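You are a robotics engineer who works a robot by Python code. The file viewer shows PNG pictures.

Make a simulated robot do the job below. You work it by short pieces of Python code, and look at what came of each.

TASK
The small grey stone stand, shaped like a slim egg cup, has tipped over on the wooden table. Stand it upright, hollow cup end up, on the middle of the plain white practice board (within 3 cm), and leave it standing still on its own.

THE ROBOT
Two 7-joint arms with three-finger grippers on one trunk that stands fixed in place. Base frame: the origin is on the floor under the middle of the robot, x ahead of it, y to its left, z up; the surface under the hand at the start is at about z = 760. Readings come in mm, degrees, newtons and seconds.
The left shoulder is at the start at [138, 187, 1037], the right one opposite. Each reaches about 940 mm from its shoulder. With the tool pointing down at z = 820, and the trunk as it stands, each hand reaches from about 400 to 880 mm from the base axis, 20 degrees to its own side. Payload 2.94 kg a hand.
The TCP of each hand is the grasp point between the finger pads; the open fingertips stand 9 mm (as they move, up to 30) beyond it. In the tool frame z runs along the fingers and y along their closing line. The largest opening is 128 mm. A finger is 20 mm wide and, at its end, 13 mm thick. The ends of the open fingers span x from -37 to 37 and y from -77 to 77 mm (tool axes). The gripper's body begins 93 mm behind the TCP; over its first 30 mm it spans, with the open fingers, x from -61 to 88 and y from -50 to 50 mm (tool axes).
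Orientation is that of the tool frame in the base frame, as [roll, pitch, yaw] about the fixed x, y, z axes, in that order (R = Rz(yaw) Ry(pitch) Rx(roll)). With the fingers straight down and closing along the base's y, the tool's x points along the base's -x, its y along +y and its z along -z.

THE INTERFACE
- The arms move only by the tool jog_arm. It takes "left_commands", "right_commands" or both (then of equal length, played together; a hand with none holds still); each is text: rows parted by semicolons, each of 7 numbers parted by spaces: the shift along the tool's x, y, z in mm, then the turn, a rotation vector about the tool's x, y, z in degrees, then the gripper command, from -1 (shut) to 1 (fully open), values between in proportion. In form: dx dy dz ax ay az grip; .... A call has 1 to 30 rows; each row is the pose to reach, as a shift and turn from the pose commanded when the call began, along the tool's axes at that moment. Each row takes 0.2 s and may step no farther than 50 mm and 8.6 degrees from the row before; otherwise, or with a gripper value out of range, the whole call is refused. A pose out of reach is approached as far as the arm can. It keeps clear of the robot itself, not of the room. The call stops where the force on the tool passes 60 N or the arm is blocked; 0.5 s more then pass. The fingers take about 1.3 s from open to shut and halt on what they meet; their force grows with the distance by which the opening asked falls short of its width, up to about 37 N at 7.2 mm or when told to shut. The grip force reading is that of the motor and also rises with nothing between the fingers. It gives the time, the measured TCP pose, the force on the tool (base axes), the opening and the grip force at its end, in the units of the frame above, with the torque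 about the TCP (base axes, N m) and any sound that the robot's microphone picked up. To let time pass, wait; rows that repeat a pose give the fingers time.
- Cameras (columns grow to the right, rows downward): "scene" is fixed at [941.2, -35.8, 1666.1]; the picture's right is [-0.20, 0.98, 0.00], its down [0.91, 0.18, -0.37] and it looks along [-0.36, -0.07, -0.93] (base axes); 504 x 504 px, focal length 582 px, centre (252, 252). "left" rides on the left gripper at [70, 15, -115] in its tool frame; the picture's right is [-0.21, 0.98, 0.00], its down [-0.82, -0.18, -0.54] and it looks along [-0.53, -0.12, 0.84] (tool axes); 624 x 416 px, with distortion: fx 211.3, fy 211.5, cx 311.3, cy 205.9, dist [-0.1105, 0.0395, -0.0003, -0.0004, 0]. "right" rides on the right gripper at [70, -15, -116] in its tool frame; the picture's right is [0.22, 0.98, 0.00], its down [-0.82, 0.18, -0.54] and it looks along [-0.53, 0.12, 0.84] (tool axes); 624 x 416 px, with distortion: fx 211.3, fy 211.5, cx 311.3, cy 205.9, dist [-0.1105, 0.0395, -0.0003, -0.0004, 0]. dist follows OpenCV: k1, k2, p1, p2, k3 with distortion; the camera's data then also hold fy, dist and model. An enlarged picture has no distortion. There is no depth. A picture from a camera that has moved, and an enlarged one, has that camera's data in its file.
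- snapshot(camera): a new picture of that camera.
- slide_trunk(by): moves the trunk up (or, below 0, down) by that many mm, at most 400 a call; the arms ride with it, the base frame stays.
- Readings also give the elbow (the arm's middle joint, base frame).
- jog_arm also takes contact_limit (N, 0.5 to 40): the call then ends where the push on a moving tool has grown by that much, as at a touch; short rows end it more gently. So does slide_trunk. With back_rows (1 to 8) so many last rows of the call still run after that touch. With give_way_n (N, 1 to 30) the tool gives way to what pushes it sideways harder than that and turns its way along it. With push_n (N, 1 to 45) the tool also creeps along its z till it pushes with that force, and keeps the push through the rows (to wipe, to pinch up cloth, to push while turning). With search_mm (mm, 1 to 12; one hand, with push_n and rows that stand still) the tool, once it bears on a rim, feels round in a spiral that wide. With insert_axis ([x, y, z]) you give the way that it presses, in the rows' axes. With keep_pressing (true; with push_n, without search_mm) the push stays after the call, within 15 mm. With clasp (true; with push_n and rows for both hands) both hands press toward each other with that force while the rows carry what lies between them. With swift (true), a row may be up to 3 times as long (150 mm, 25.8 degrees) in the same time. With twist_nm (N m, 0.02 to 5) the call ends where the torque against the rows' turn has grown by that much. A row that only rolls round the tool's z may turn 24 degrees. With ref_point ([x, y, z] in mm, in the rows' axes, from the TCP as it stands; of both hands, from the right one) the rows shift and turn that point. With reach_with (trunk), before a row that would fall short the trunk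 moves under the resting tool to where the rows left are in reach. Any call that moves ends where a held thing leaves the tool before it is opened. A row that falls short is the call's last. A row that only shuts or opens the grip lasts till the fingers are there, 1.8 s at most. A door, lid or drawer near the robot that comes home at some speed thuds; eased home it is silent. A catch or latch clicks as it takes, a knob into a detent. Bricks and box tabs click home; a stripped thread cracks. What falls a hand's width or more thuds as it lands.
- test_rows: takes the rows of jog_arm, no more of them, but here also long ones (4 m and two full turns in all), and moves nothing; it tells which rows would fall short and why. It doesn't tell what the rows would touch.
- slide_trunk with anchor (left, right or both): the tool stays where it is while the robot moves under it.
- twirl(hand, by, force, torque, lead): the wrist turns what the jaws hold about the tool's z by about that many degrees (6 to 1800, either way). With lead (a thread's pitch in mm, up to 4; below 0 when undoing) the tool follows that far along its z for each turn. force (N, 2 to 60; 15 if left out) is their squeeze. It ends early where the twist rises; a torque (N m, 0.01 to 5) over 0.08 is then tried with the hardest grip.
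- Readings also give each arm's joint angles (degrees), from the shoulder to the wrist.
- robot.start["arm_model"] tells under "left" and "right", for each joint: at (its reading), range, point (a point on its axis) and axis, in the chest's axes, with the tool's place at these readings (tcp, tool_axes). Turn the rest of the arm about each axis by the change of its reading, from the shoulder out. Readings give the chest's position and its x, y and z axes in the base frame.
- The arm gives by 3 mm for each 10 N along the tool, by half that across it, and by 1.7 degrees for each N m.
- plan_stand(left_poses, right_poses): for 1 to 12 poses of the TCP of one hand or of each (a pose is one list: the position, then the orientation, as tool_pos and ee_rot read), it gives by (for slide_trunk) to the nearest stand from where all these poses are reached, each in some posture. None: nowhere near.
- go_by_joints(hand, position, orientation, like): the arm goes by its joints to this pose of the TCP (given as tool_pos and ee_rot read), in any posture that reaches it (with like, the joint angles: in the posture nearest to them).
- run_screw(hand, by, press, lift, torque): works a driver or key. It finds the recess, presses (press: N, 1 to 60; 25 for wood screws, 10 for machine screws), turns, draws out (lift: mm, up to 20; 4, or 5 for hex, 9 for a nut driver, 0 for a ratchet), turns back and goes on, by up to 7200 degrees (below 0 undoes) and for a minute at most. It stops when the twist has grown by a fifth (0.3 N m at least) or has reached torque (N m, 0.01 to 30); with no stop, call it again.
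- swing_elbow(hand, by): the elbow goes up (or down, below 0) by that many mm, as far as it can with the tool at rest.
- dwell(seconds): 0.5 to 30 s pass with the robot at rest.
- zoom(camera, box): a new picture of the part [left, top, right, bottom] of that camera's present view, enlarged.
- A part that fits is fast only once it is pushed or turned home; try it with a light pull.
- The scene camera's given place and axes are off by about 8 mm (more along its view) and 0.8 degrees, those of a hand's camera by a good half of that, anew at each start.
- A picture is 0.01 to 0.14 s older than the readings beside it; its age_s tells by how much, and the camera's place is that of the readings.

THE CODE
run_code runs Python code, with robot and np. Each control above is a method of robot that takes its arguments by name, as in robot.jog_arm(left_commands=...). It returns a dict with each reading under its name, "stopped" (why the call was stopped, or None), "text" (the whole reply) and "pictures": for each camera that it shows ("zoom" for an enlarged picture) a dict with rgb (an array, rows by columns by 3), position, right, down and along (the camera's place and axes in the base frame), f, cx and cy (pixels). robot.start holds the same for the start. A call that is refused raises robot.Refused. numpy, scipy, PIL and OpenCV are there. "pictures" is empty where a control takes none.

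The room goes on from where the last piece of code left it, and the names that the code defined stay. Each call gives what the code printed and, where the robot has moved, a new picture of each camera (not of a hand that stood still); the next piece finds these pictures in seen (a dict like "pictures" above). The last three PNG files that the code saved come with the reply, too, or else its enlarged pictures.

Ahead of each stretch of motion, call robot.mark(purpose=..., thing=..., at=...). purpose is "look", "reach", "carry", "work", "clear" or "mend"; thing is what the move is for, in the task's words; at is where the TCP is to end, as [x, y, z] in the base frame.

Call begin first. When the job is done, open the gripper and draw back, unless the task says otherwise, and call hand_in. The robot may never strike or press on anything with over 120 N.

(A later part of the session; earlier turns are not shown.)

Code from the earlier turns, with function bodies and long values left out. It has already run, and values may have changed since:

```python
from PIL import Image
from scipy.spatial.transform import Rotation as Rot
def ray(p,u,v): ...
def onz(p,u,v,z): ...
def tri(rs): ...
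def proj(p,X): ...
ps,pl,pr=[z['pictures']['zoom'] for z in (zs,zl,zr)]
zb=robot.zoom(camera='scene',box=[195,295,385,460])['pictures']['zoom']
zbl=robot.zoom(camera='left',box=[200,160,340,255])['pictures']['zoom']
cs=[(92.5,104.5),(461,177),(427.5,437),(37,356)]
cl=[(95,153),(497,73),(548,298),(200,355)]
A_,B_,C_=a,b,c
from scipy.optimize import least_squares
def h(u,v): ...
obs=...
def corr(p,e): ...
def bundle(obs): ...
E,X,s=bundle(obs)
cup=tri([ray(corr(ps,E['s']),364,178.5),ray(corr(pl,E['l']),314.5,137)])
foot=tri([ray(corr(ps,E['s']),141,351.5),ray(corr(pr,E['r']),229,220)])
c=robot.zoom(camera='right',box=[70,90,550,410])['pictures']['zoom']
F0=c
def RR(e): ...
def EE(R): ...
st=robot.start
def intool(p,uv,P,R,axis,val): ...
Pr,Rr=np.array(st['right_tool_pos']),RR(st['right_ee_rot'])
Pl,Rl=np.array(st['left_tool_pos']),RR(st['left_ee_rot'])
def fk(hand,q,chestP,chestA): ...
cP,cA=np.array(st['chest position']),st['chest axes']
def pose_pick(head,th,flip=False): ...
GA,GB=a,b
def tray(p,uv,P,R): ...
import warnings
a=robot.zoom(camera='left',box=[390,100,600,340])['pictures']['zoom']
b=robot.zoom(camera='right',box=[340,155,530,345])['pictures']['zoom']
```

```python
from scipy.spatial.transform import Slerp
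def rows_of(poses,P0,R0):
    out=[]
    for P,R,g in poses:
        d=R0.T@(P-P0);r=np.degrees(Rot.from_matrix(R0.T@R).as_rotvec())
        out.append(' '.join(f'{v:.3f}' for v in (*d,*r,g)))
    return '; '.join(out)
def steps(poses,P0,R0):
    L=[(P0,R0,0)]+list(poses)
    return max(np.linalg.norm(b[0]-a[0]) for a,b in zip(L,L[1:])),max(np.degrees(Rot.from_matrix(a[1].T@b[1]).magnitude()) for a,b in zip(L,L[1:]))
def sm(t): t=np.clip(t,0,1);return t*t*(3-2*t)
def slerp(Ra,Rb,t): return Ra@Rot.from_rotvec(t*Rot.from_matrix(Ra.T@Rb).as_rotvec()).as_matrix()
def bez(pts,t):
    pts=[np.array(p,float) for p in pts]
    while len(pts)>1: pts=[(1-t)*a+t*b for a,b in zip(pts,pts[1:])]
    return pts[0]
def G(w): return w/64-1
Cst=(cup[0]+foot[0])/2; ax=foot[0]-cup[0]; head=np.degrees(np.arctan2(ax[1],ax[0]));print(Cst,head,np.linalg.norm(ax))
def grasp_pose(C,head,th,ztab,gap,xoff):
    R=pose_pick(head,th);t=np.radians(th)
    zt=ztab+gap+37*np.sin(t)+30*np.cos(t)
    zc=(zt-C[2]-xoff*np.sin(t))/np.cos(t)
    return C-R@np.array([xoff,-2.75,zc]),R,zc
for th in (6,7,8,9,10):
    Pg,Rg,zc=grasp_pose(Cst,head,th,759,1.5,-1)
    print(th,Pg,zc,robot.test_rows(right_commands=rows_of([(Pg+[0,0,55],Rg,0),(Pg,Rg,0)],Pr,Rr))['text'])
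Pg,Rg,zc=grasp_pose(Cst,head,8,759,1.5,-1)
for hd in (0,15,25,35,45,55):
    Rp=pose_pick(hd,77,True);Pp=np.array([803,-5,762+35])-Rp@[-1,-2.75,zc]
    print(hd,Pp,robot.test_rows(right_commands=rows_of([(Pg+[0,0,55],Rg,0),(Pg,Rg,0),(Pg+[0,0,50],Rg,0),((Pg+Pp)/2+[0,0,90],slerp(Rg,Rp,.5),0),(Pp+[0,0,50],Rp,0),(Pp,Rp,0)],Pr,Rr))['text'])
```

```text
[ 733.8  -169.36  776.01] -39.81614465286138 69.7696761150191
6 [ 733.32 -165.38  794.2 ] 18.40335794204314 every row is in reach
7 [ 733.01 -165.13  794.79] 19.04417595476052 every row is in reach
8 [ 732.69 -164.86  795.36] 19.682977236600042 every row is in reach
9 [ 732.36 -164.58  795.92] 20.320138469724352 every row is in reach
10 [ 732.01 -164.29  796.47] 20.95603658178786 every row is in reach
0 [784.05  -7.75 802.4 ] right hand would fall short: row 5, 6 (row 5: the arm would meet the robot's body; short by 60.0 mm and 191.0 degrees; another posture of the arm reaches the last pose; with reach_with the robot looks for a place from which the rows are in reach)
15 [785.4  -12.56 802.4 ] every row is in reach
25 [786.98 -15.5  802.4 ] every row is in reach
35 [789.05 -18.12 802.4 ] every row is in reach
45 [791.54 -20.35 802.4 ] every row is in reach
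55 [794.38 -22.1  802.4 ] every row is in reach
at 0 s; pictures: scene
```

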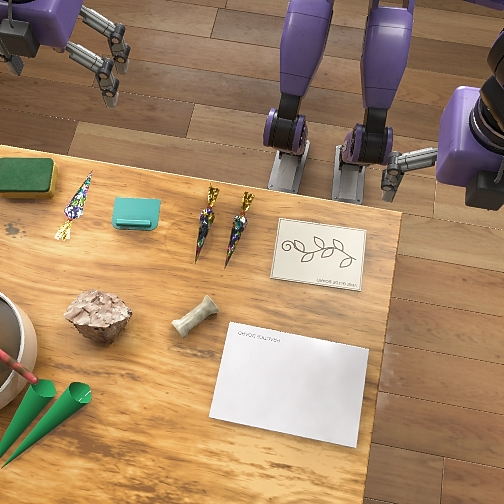

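```python
Pc,Rc=Pr.copy(),Rr.copy()
def show(r):
    print({k:r[k] for k in r if k.startswith('right') or k in('stopped','clock','chest position')})
def go(poses,**kw):
    global Pc,Rc,last
    r=robot.jog_arm(right_commands=rows_of(poses,Pc,Rc),**kw);last=r
    if r['stopped']: Pc,Rc=np.array(r['right_tool_pos']),RR(r['right_ee_rot'])
    else: Pc,Rc=poses[-1][0].copy(),poses[-1][1].copy()
    show(r);print('aim',poses[-1][0],EE(poses[-1][1]));return r
Ppre=Pg+[0,0,60]
N=14
poses=[(bez([Pc,Pc+[120,110,-20],Ppre+[0,0,80],Ppre],sm(i/N)),slerp(Rc,Rg,sm(i/(N-2))),1+(G(54)-1)*min(1,i/8)) for i in range(1,N+1)]
print(steps(poses,Pc,Rc),robot.test_rows(right_commands=rows_of(poses,Pc,Rc))['text'])
robot.mark(purpose='reach',thing='small grey stone stand',at=[float(v) for v in Pg])
r=go(poses)
z1=robot.zoom(camera='right',box=[230,110,400,250])['pictures']['zoom']
z1w=robot.zoom(camera='right',box=[150,0,620,340])['pictures']['zoom']
z1s=robot.zoom(camera='left',box=[120,120,270,260])['pictures']['zoom']
for n,p in (('a',z1),('b',z1w),('c',z1s)):
    im=Image.fromarray(p['rgb']);im.resize((im.width*2,im.height*2),Image.LANCZOS).save(n+'.png')
```

```text
(np.float64(44.866771136548444), np.float64(5.022346683858665)) every row is in reach
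{'stopped': None, 'clock': 3.2, 'right_tool_pos': [730.8, -166.0, 855.6], 'right_ee_rot': [179.9, 7.8, 140.2], 'right_wrist_force': [0.0, -0.1, 0.2], 'right_moment': [-0.01, 0.01, 0.02], 'right_opening': 54.0, 'right_grasp_force': 0.1, 'right_joint angles': [118.1, 61.0, -64.2, 81.1, 82.1, -97.8, 85.7], 'right_elbow': [456.1, -367.1, 1042.9], "right joints allow a turn about the tool's z of": [90.0, -60.0], 'chest position': [88.2, 0.8, 1029.6]}
aim [ 732.69 -164.86  855.36] [-180.      8.    140.18]
at 3 s; pictures: scene, right, a.png, b.png, c.png
```

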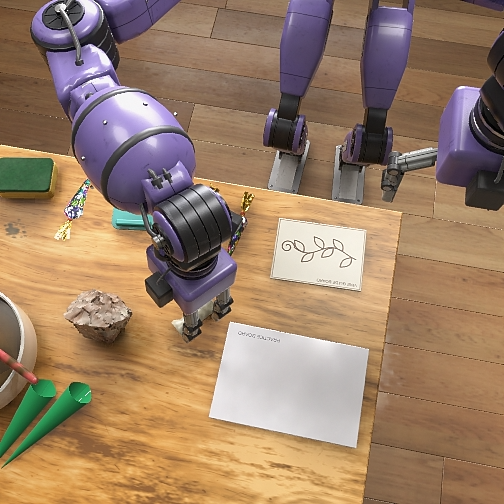

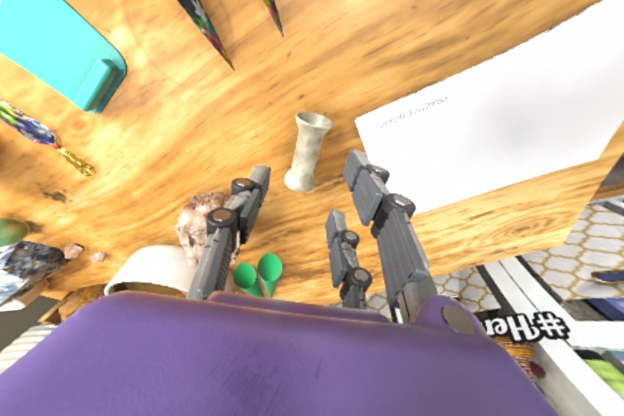

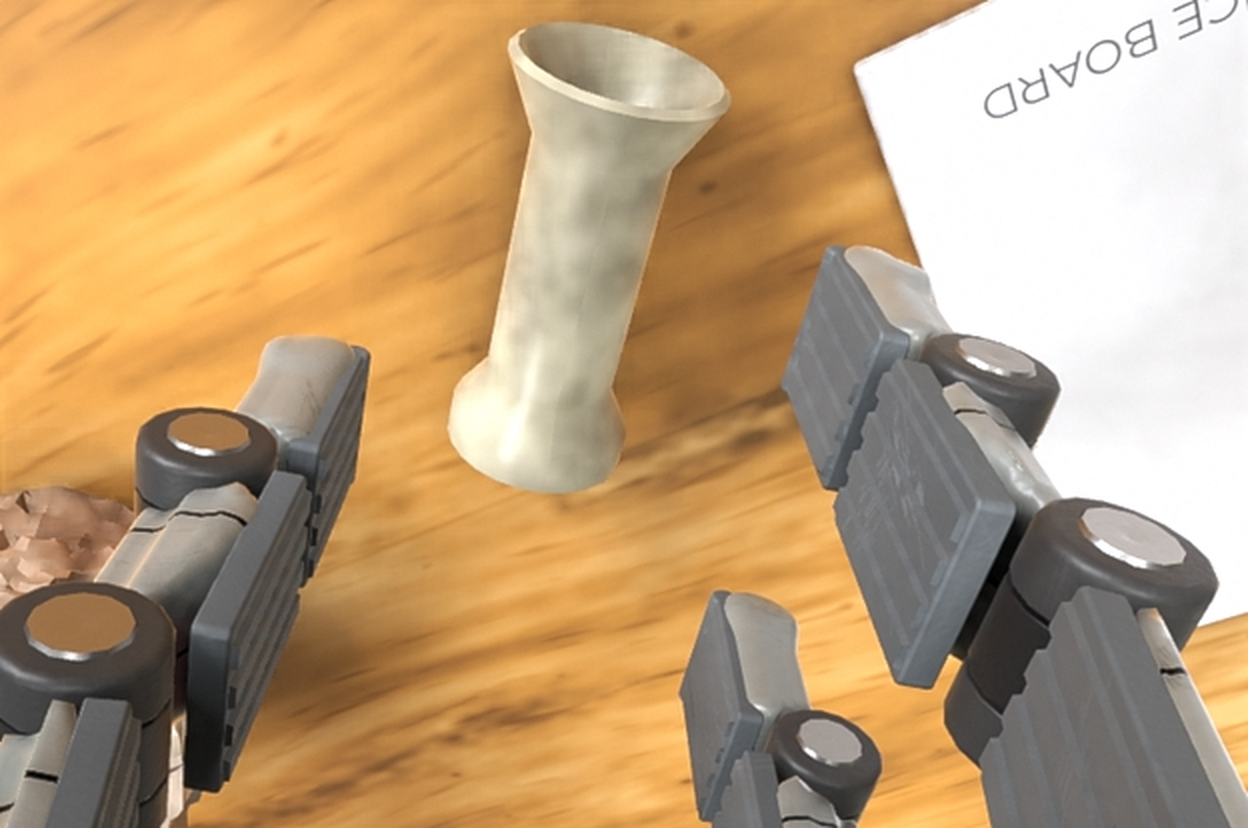

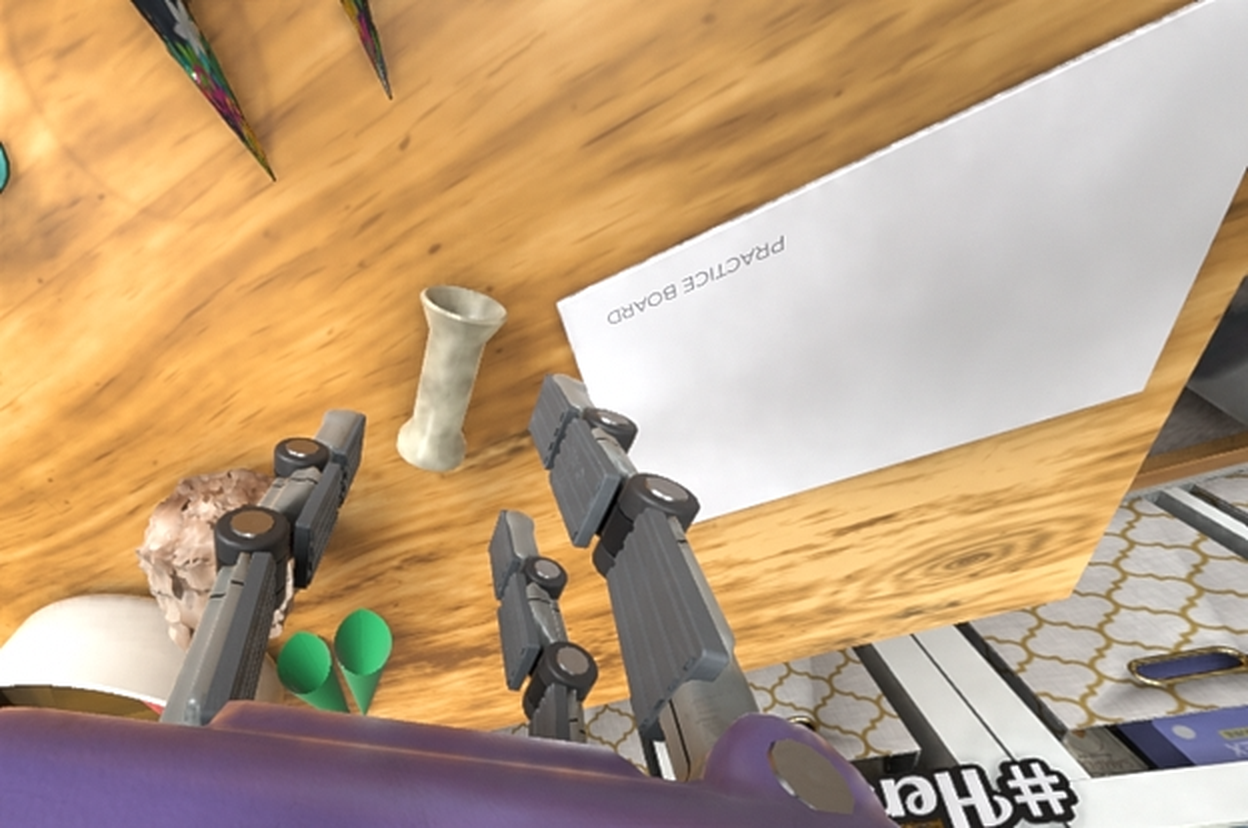

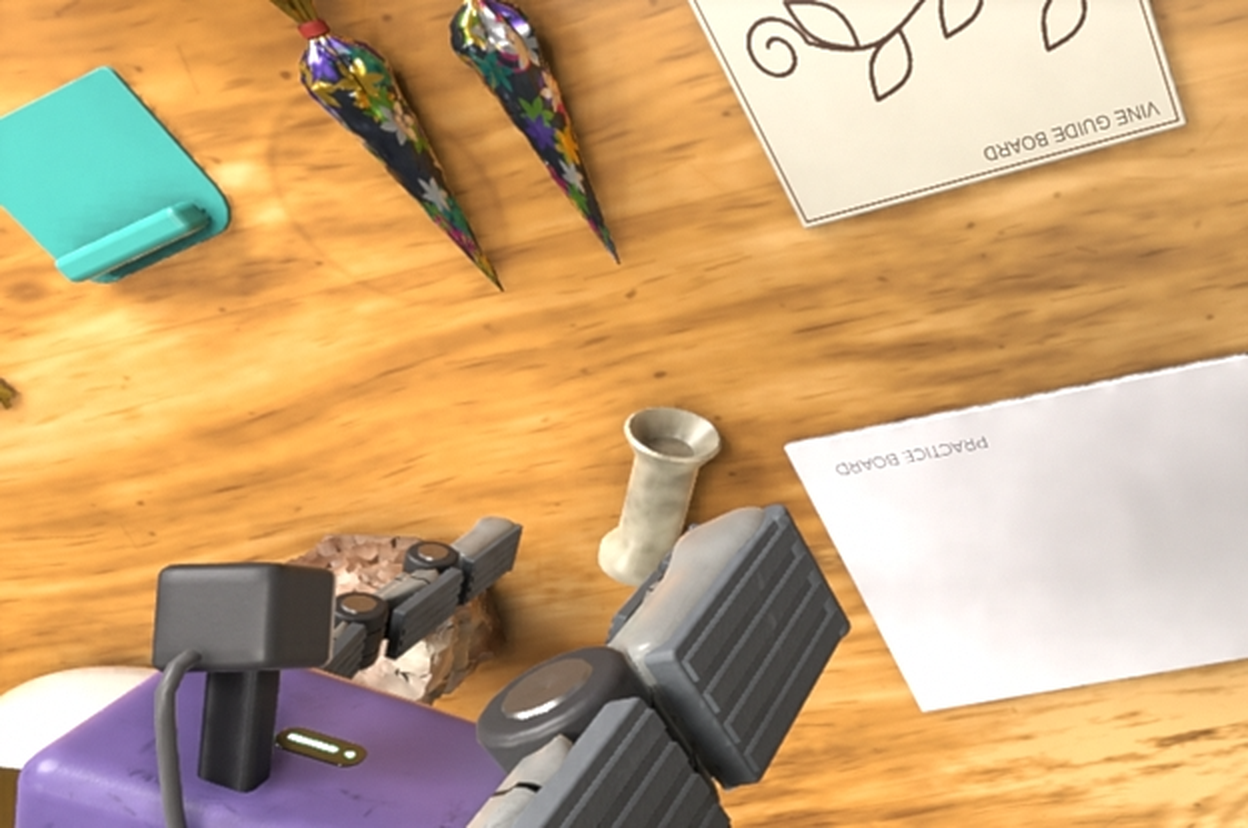

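```python
P1,R1=np.array(r['right_tool_pos']),RR(r['right_ee_rot'])
obs2=obs+[('r',z1w,'t0',h(275,181)),('r',z1w,'t1',h(391,99)),('r',z1,'b0',h(855,69)),('r',z1w,'b2',h(1143,391)),
 ('r',z1,'k0',h(709,187)),('s',ps,'k0',(366,122)),('l',pl,'k0',(301,75)),('r',pr,'k0',(374,83))]
names=sorted({o[2] for o in obs2})
X0=np.array([tri([ray(o[1],*o[3]) for o in obs2 if o[2]==n])[0] for n in names])
fing=[(z1,P1,R1,0,27,[(0,1,-1,(369,349)),(0,-1,-1,(355,480)),(27,1,1,(828,247)),(27,-1,1,(781,386)),(-27,1,1,(714,592)),(-27,-1,1,(679,692))]),
      (F0,Pr,Rr,1,64,[(0,1,-1,(382,208)),(0,-1,-1,(385,267)),(27,1,1,(859,220)),(27,-1,1,(831,272)),(-27,1,1,(785,365)),(-27,-1,1,(765,405))])]
def res(x):
    E=dict(s=x[:6],l=x[6:12],r=x[12:18]);X=dict(zip(names,x[22:].reshape(-1,3)));zt=x[18:20];hw=x[20];dy=x[21]
    r=[(proj(corr(p,E[c]),X[n])[0]-uv)/0.7 for c,p,n,uv in obs2]
    for p,P,R,i,y,L in fing:
        for xc,sx,sy,uv in L: r.append((proj(corr(p,E['r']),P+R@[xc+sx*hw,sy*(y+dy),zt[i]])[0]-h(*uv))/1.0)
    r+=[E['s']/[5,5,9,.5,.5,.5],E['l']/[3,3,5,.3,.3,.3],E['r']/[3,3,5,.3,.3,.3],[(zt[1]-8.7)/.7,dy/.7]]
    r+=[np.array([X[f'b{i}'][2]-X['b0'][2] for i in (1,2,3)]+[X[f'v{i}'][2]-X['v0'][2] for i in (1,2,3)])/.2,[(X['k0'][2]-760)/4]]
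    return np.concatenate(r)
s=least_squares(res,np.r_[np.zeros(18),29,9,9.5,0,X0.ravel()]);x=s.x
E=dict(s=x[:6],l=x[6:12],r=x[12:18]);X=dict(zip(names,x[22:].reshape(-1,3)))
print(E,x[18:22],s.cost);[print(k,v) for k,v in X.items()]
# stand fit
def circ_res(p,uv,C,a,rad):
    u=np.cross(a,[0,0.1,1.]);u/=np.linalg.norm(u);v=np.cross(a,u);t=np.linspace(0,2*np.pi,361)
    q=proj(p,C+rad*(np.outer(np.cos(t),u)+np.outer(np.sin(t),v)))
    i=np.argmin(np.linalg.norm((q[1:]+q[:-1])/2-uv,axis=1));e=q[i+1]-q[i];e/=np.linalg.norm(e);d=np.array(uv)-q[i]
    return e[0]*d[1]-e[1]*d[0]
cz1,cps,cpl=corr(z1,E['r']),corr(ps,E['s']),corr(pl,E['l'])
def sres(x):
    C=x[:3];hd,el=np.radians(x[3:5]);L,rc,rf,rs=x[5:9];a=np.array([np.cos(hd)*np.cos(el),np.sin(hd)*np.cos(el),np.sin(el)]);r=[]
    for uv in [(508,47),(560,22),(640,35),(700,62),(731,98),(660,122),(580,104),(525,74)]: r.append(circ_res(cz1,h(*uv),C-a*L/2,a,rc))
    for uv in [(449,435),(470,465),(510,486),(556,492),(600,482),(620,458)]: r.append(circ_res(cz1,h(*uv),C+a*L/2,a,rf))
    r+=list(proj(cps,C-a*L/2)[0]-(364,178.5))+list(proj(cps,C+a*L/2)[0]-(141,351.5))+list(proj(cpl,C-a*L/2)[0]-(314.5,137))
    for p,uvs in ((cz1,[h(*u) for u in [(531,140),(490,350),(668,180),(613,380)]]),(cps,[(297,174),(353,245),(160,280),(213,353)])):
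        for uv in uvs:
            o,d=ray(p,*uv);n=np.cross(d,a);r.append((abs((o-C)@n)/np.linalg.norm(n)-rs)*3)
    return r
s2=least_squares(sres,[*Cst,head,0,70,17.5,17,11.75]);print(s2.x,s2.cost)
```

```text
{'s': array([ 10.51,  42.57, -52.55,   0.57,  -0.32,   1.51]), 'l': array([29.66, 30.75,  1.19,  1.33, -1.73, -0.09]), 'r': array([  4.8 , -11.54,  -7.38,  -3.54,   0.17,   1.19])} [26.22  8.08  9.88 -0.03] 7111.253326416554
b0 [ 742.39 -112.92  757.07]
b1 [758.43 121.36 757.23]
b2 [912.45 119.63 757.78]
b3 [ 909.64 -112.69  758.2 ]
k0 [ 717.84 -143.04  776.53]
r0 [ 559.86 -182.8   782.78]
r1 [ 561.19 -123.34  782.14]
sc0 [ 562.48 -352.32  772.79]
sc1 [ 552.15 -273.25  771.15]
t0 [ 652.15 -186.41  766.79]
t1 [ 652.22 -136.55  766.46]
tc [504.56 152.76 764.23]
v0 [554.58 -60.67 770.65]
v1 [551.71  93.56 770.59]
v2 [663.74  98.   770.82]
v3 [666.88 -55.43 770.62]
[ 749.38 -173.55  742.76  -42.17   -9.56   73.14   18.74   30.94   12.83] 2200.593861722026
at 3 s; pictures: none, as the robot has not moved
```

```python
obs2=obs+[('r',z1w,'t0',h(275,181)),('r',z1w,'t1',h(391,99)),('r',z1,'b0',h(855,69)),('r',z1w,'b2',h(1143,391)),
 ('r',z1w,'k0',h(435,247)),('s',ps,'k0',(366,122)),('l',pl,'k0',(301,75)),('r',pr,'k0',(374,83))]
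X0=np.array([tri([ray(o[1],*o[3]) for o in obs2 if o[2]==n])[0] for n in names])
s=least_squares(res,np.r_[np.zeros(18),29,9,9.5,0,X0.ravel()],loss='soft_l1',f_scale=2);x=s.x
E=dict(s=x[:6],l=x[6:12],r=x[12:18]);X=dict(zip(names,x[22:].reshape(-1,3)))
print(E,x[18:22],s.cost,np.abs(s.fun).max());[print(k,v) for k,v in X.items()]
cz1,cps,cpl=corr(z1,E['r']),corr(ps,E['s']),corr(pl,E['l'])
s2=least_squares(sres,[*Cst,head,0,70,17.5,17,11.75]);print(s2.x,s2.cost,s2.fun)
```

```text
{'s': array([ 0.18,  0.92, -3.15, -0.66,  0.17,  0.48]), 'l': array([ 0.14, -2.69,  0.68,  0.26, -0.29,  0.16]), 'r': array([ 5.  , -1.96, -7.18,  0.  ,  0.31, -0.38])} [28.56  8.65  9.74  0.38] 25.358792702487634 1.8785700934648162
b0 [ 726.12 -113.24  762.14]
b1 [727.66 109.56 762.09]
b2 [877.   108.21 762.24]
b3 [ 875.31 -114.55  762.15]
k0 [ 685.59 -149.53  758.85]
r0 [ 540.49 -186.8   773.77]
r1 [ 540.41 -129.08  773.91]
sc0 [ 546.88 -353.71  760.08]
sc1 [ 534.91 -275.53  759.84]
t0 [ 639.74 -190.73  759.3 ]
t1 [ 639.54 -140.74  758.47]
tc [479.73 138.1  757.47]
v0 [532.4  -68.28 762.06]
v1 [526.47  80.97 762.05]
v2 [635.22  85.14 762.09]
v3 [641.27 -63.22 762.06]
[ 732.03 -167.49  775.69  -39.93   -1.8    69.85   17.49   16.95   11.33] 4.996315653952638 [-0.18 -0.07 -0.14  0.13  0.78  0.17 -0.49 -0.66  0.4  -0.65 -0.69  0.08
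  0.22  0.32 -1.41 -0.6  -0.27  0.39  1.12  0.84  0.37  0.19 -0.35  0.39
 -0.98  1.1  -0.43 -0.28]
at 3 s; pictures: none, as the robot has not moved
```

```python
Cst=s2.x[:3].copy();head=s2.x[3];Bc=np.mean([X[f'b{i}'] for i in range(4)],0)
Pg,Rg,zc=grasp_pose(Cst,head,9,758.6,1.3,-4);print(Pg,zc,Bc)
Pc,Rc=P1.copy(),R1.copy()
N=8
poses=[(bez([Pc,Pg+[0,0,25],Pg],1-(1-i/N)**2),slerp(Rc,Rg,sm(i/4)),G(54)) for i in range(1,N+1)]
r=go(poses)
def pics(*L):
    out=[]
    for n,(cam,box) in zip('abc',L):
        p=robot.zoom(camera=cam,box=box)['pictures']['zoom'];out.append(p)
        im=Image.fromarray(p['rgb']);im.resize((im.width*2,im.height*2),Image.LANCZOS).save(n+'.png')
    return out
z2,z2s=pics(('right',[220,125,410,265]),('scene',[145,265,245,365]))
```

```text
[ 728.3  -160.79  795.32] 20.503272492976485 [801.52  -2.51 762.16]
{'stopped': None, 'clock': 5.2, 'right_tool_pos': [729.5, -159.6, 797.7], 'right_ee_rot': [179.6, 9.1, 140.1], 'right_wrist_force': [-0.2, -0.5, 6.2], 'right_moment': [0.3, -0.01, 0.01], 'right_opening': 54.3, 'right_grasp_force': 0.4, 'right_joint angles': [113.7, 60.0, -66.5, 83.1, 78.7, -92.2, 88.2], 'right_elbow': [456.9, -369.5, 1019.1], "right joints allow a turn about the tool's z of": [80.0, -180.0], 'chest position': [88.5, 0.2, 1030.5]}
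aim [ 728.3  -160.79  795.32] [180.     9.   140.07]
at 5 s; pictures: scene, right, a.png, b.png
```

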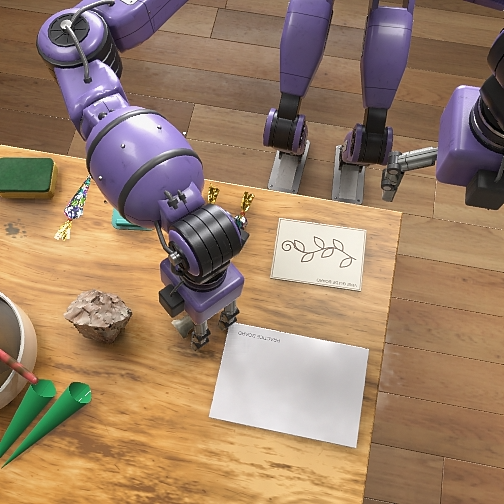

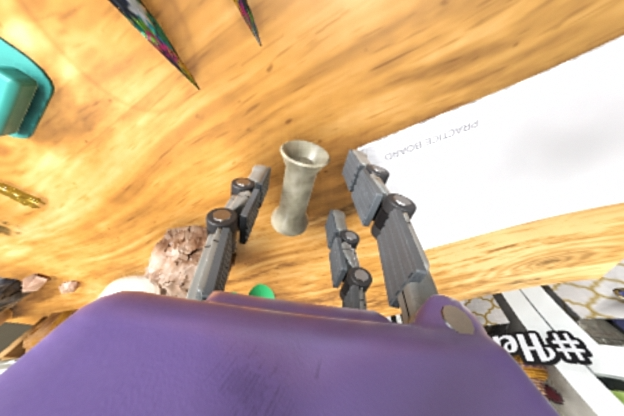

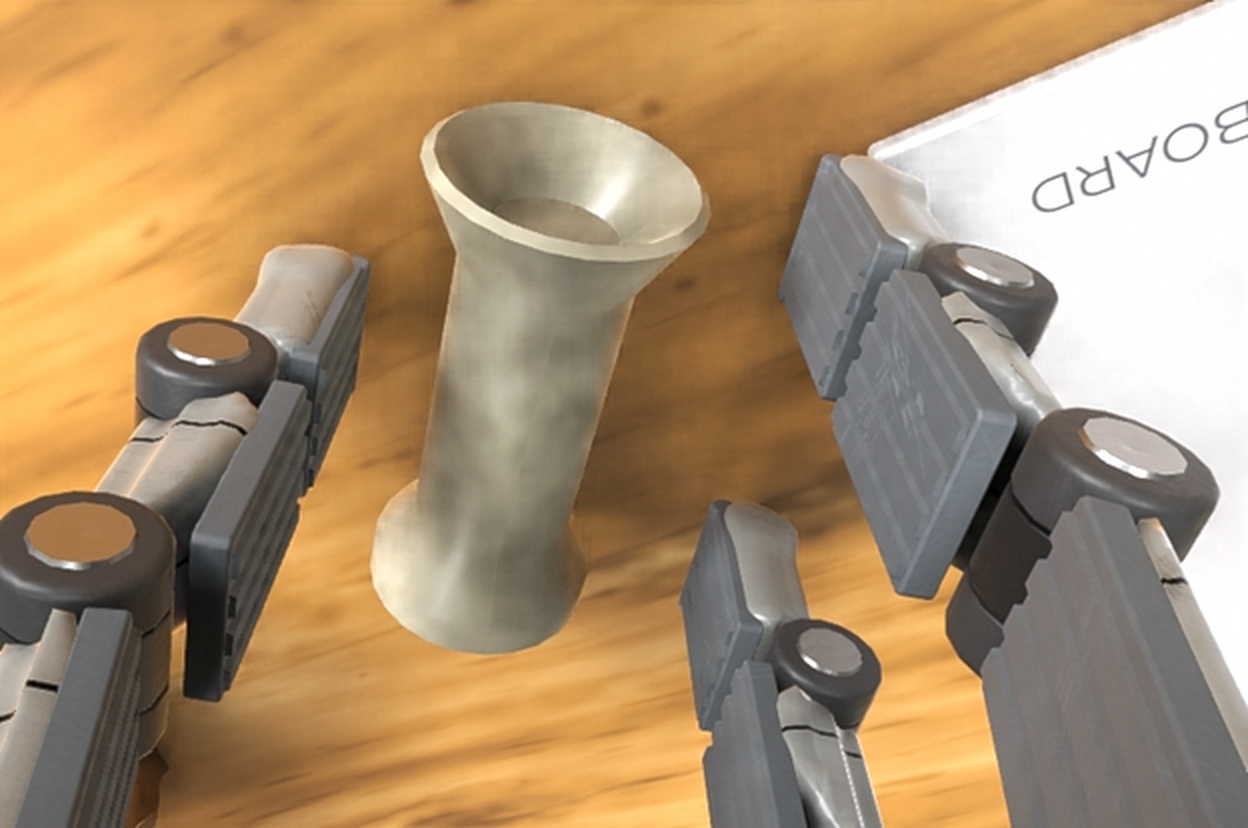

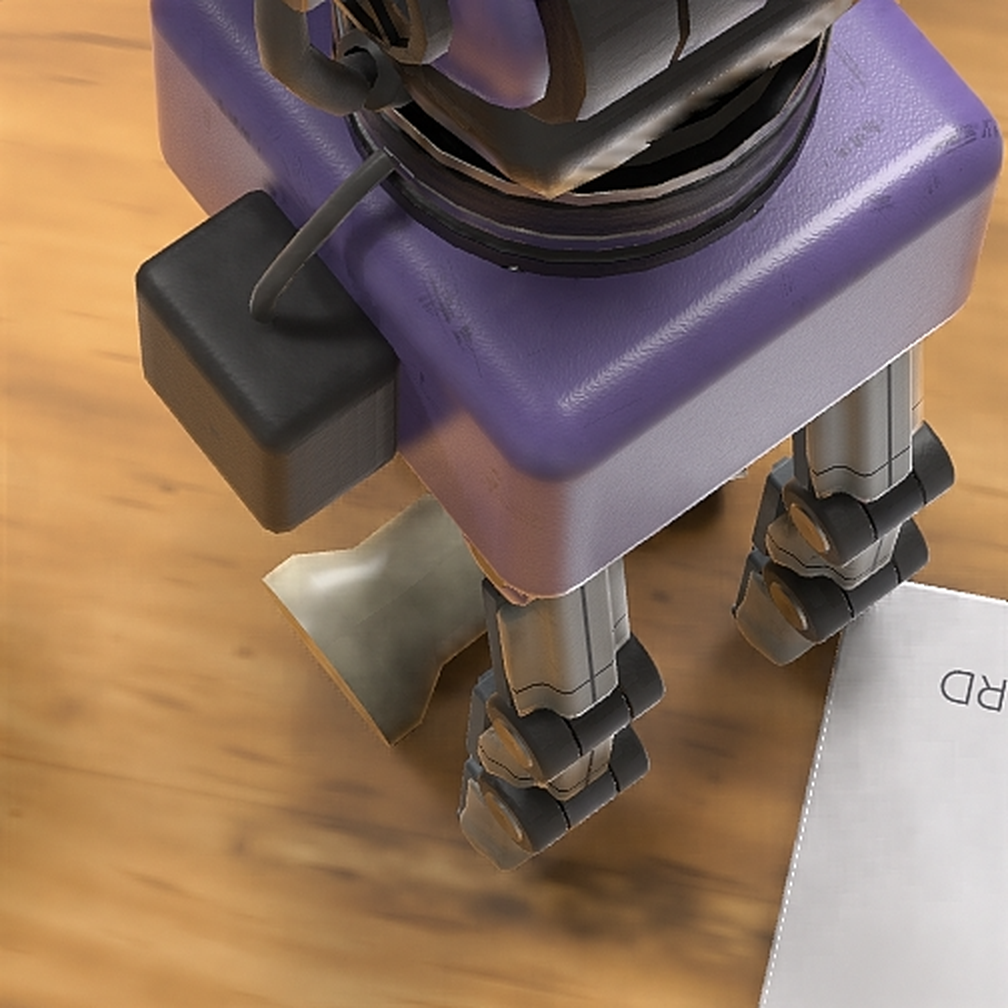

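```python
P2,R2=np.array(r['right_tool_pos']),RR(r['right_ee_rot'])
def fitstand(p,cupu,footu,stemu,x0,extra=None):
    L,rc,rf,rs=69.85,17.5,16.95,11.35
    def f(x):
        C=x[:3];a=x[3:6]/np.linalg.norm(x[3:6]);r=[np.linalg.norm(x[3:6])-1]
        for uv in cupu: r.append(circ_res(p,h(*uv),C-a*L/2,a,rc))
        for uv in footu: r.append(circ_res(p,h(*uv),C+a*L/2,a,rf))
        for uv in stemu:
            o,d=ray(p,*h(*uv));n=np.cross(d,a);r.append((abs((o-C)@n)/np.linalg.norm(n)-rs)*3)
        if extra: r+=list(extra(C,a))
        return r
    s=least_squares(f,x0);return s.x[:3],s.x[3:6]/np.linalg.norm(s.x[3:6]),s.cost
a0=np.array([np.cos(np.radians(head)),np.sin(np.radians(head)),0])
C2,a2,c=fitstand(corr(z2,E['r']),[(420,156),(436,124),(505,101),(590,112),(660,144),(711,205),(700,237),(672,255),(575,261),(480,226)],[(371,570),(385,608),(435,644),(490,653),(545,639),(577,602)],[(457,265),(420,470),(632,310),(575,505)],[*Cst,*a0])
print(C2,a2,c,R2.T@(C2-P2),R2.T@a2)
print(tri([ray(corr(z2,E['r']),*h(652,107)),ray(corr(z1w,E['r']),*h(435,247))]),tri([ray(corr(z2,E['r']),*h(686,285)),ray(corr(z1,E['r']),*h(709,187))]))
```

```text
[ 731.83 -168.51  774.26] [ 0.77 -0.64 -0.02] 4.148601957788279 [-3.7  -5.51 24.29] [-0.98 -0.    0.18]
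(array([ 671.9 , -127.39,  845.86]), [7.451395669029731, 7.4513956690297]) (array([ 735.18, -143.54,  758.07]), [0.5266453062060585, 0.526645306205999])
at 5 s; pictures: none, as the robot has not moved
```

```python
Rg=pose_pick(head,8)
Pg=C2-Rg@np.array([-3.7,-2.9,20.0]);print(Pg)
off=Pg-Pc
poses=[(np.r_[P2[:2],798.6],Rc,G(54)),(np.r_[Pg[:2],798.6],Rg,G(44)),(np.r_[Pg[:2],798.0],Rg,G(43)),(np.r_[Pg[:2],796.3],Rg,G(42)),(Pg,Rg,G(40)),(Pg,Rg,G(33)),(Pg,Rg,G(23.5))]
robot.mark(purpose='reach',thing='small grey stone stand',at=[float(v) for v in Pg])
r=go(poses)
z3,z3s=pics(('right',[220,125,410,265]),('scene',[145,265,245,365]))
```

```text
[ 728.75 -162.14  793.55]
{'stopped': None, 'clock': 7.9, 'right_tool_pos': [729.4, -160.9, 794.0], 'right_ee_rot': [179.7, 8.1, 140.1], 'right_wrist_force': [0.4, 0.6, 2.6], 'right_mean force': [0.53, 0.53, 2.53], 'right_moment': [0.03, 0.01, 0.0], 'right_opening': 31.0, 'right_grasp_force': 36.1, 'right_joint angles': [113.3, 59.9, -66.2, 82.3, 79.3, -92.2, 87.4], 'right_elbow': [457.6, -370.0, 1016.6], "right joints allow a turn about the tool's z of": [80.0, -210.0], 'chest position': [89.0, 0.2, 1030.4]}
aim [ 728.75 -162.14  793.55] [-180.      8.    140.07]
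at 8 s; pictures: scene, right, a.png, b.png
```

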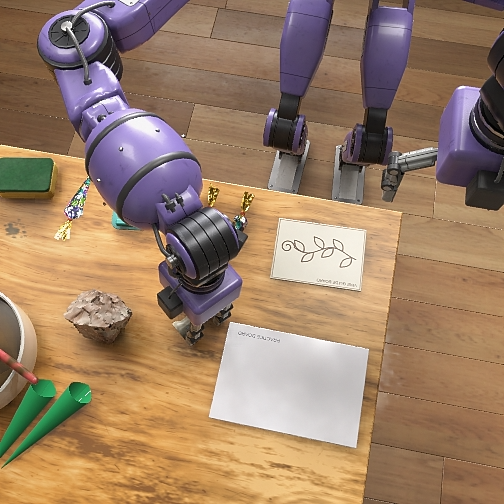

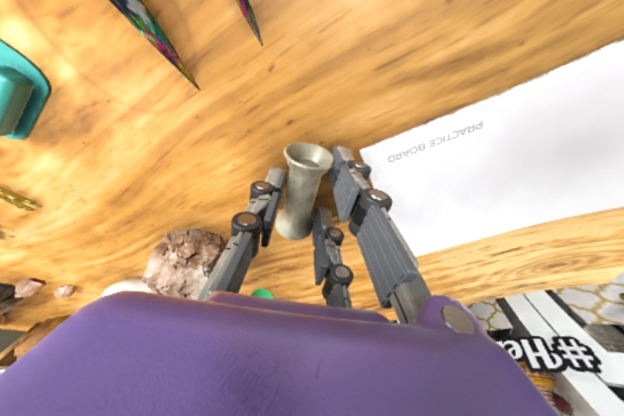

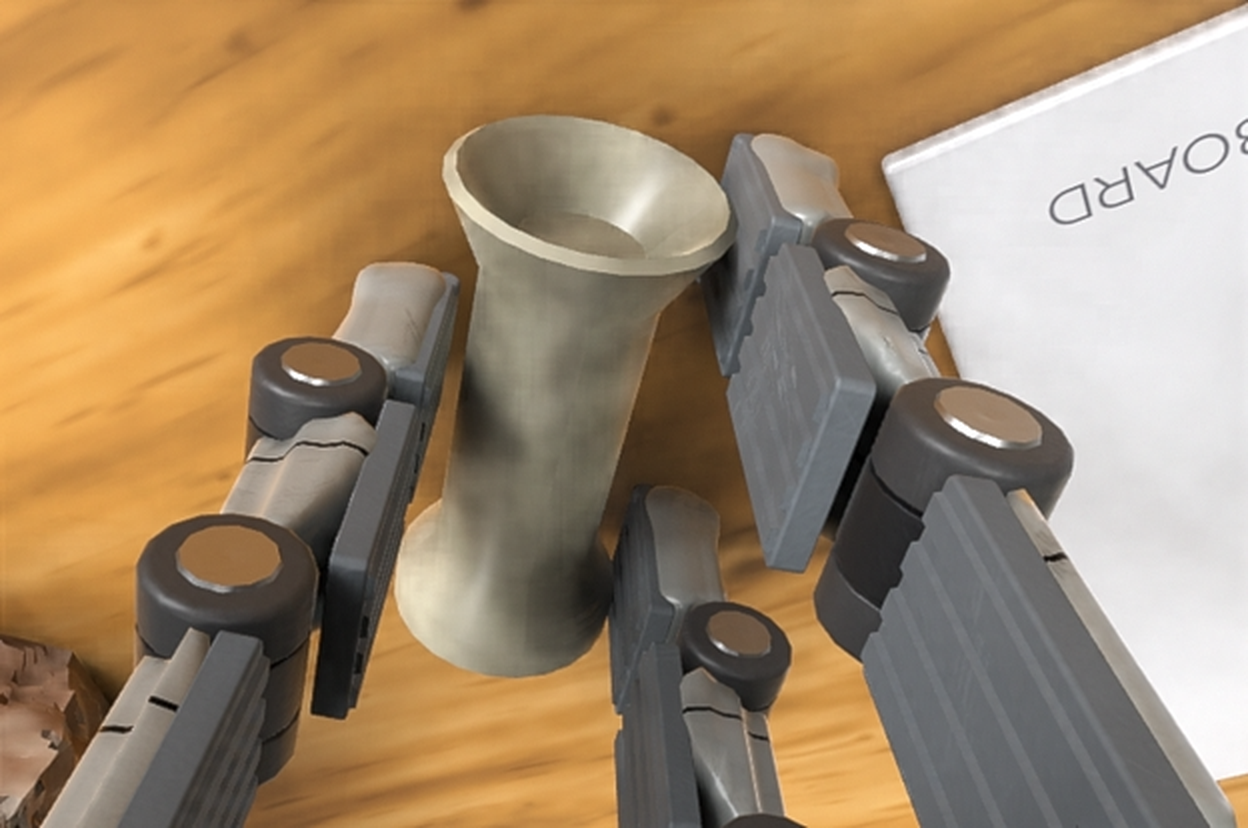

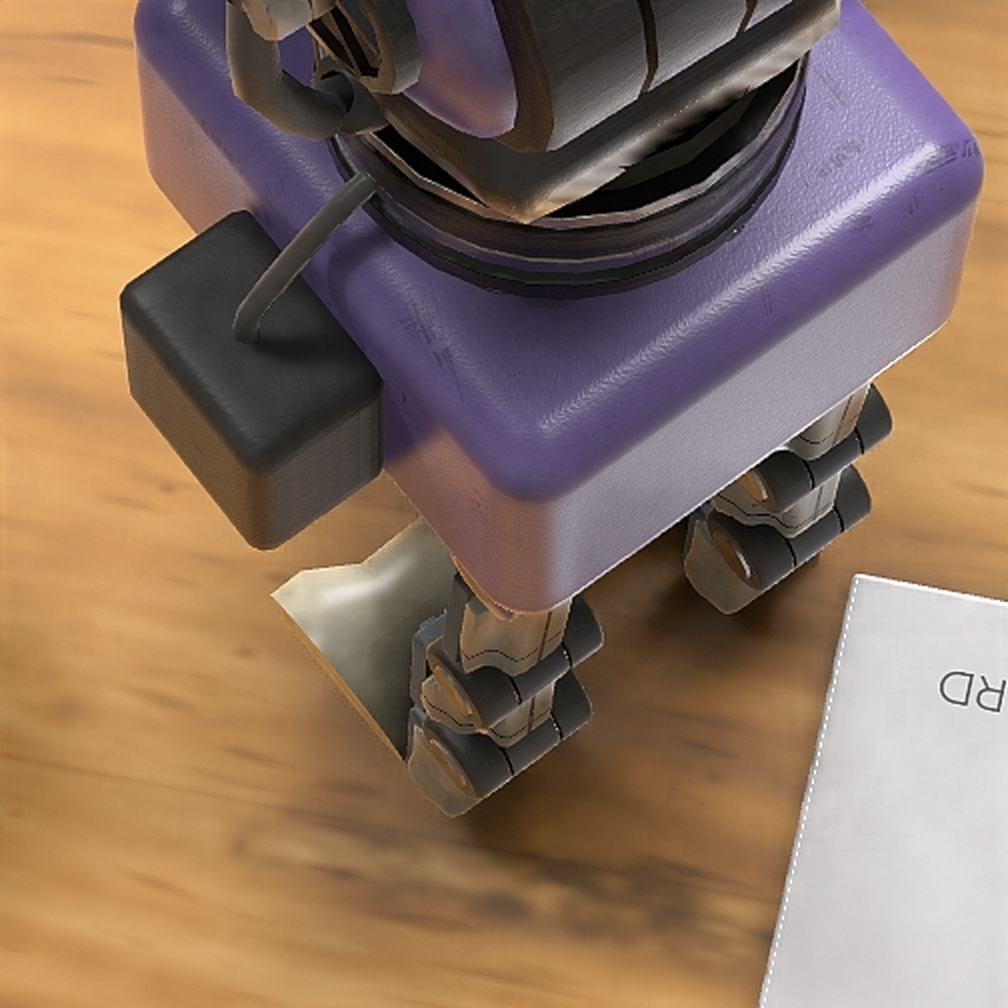

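```python
g=G(23.5)
robot.mark(purpose='carry',thing='small grey stone stand',at=[783.,-14.,806.])
poses=[(Pc+np.array([3*(i/5)**2,10*(i/5)**2,45*sm(i/5)]),Rc,g) for i in range(1,6)]
r=go(poses)
z4,z4s=pics(('right',[220,125,410,265]),('left',[150,150,260,250]))
```

```text
{'stopped': None, 'clock': 9.4, 'right_tool_pos': [732.2, -150.0, 837.4], 'right_ee_rot': [179.7, 8.1, 140.2], 'right_wrist_force': [-0.5, -0.2, -0.1], 'right_moment': [0.01, -0.01, 0.0], 'right_opening': 31.0, 'right_grasp_force': 35.9, 'right_joint angles': [117.0, 58.9, -64.5, 80.9, 80.6, -96.6, 87.2], 'right_elbow': [462.8, -358.3, 1034.5], "right joints allow a turn about the tool's z of": [80.0, -50.0], 'chest position': [89.0, 0.9, 1030.1]}
aim [ 731.75 -152.14  838.55] [-180.      8.    140.07]
at 9 s; pictures: scene, right, a.png, b.png
```

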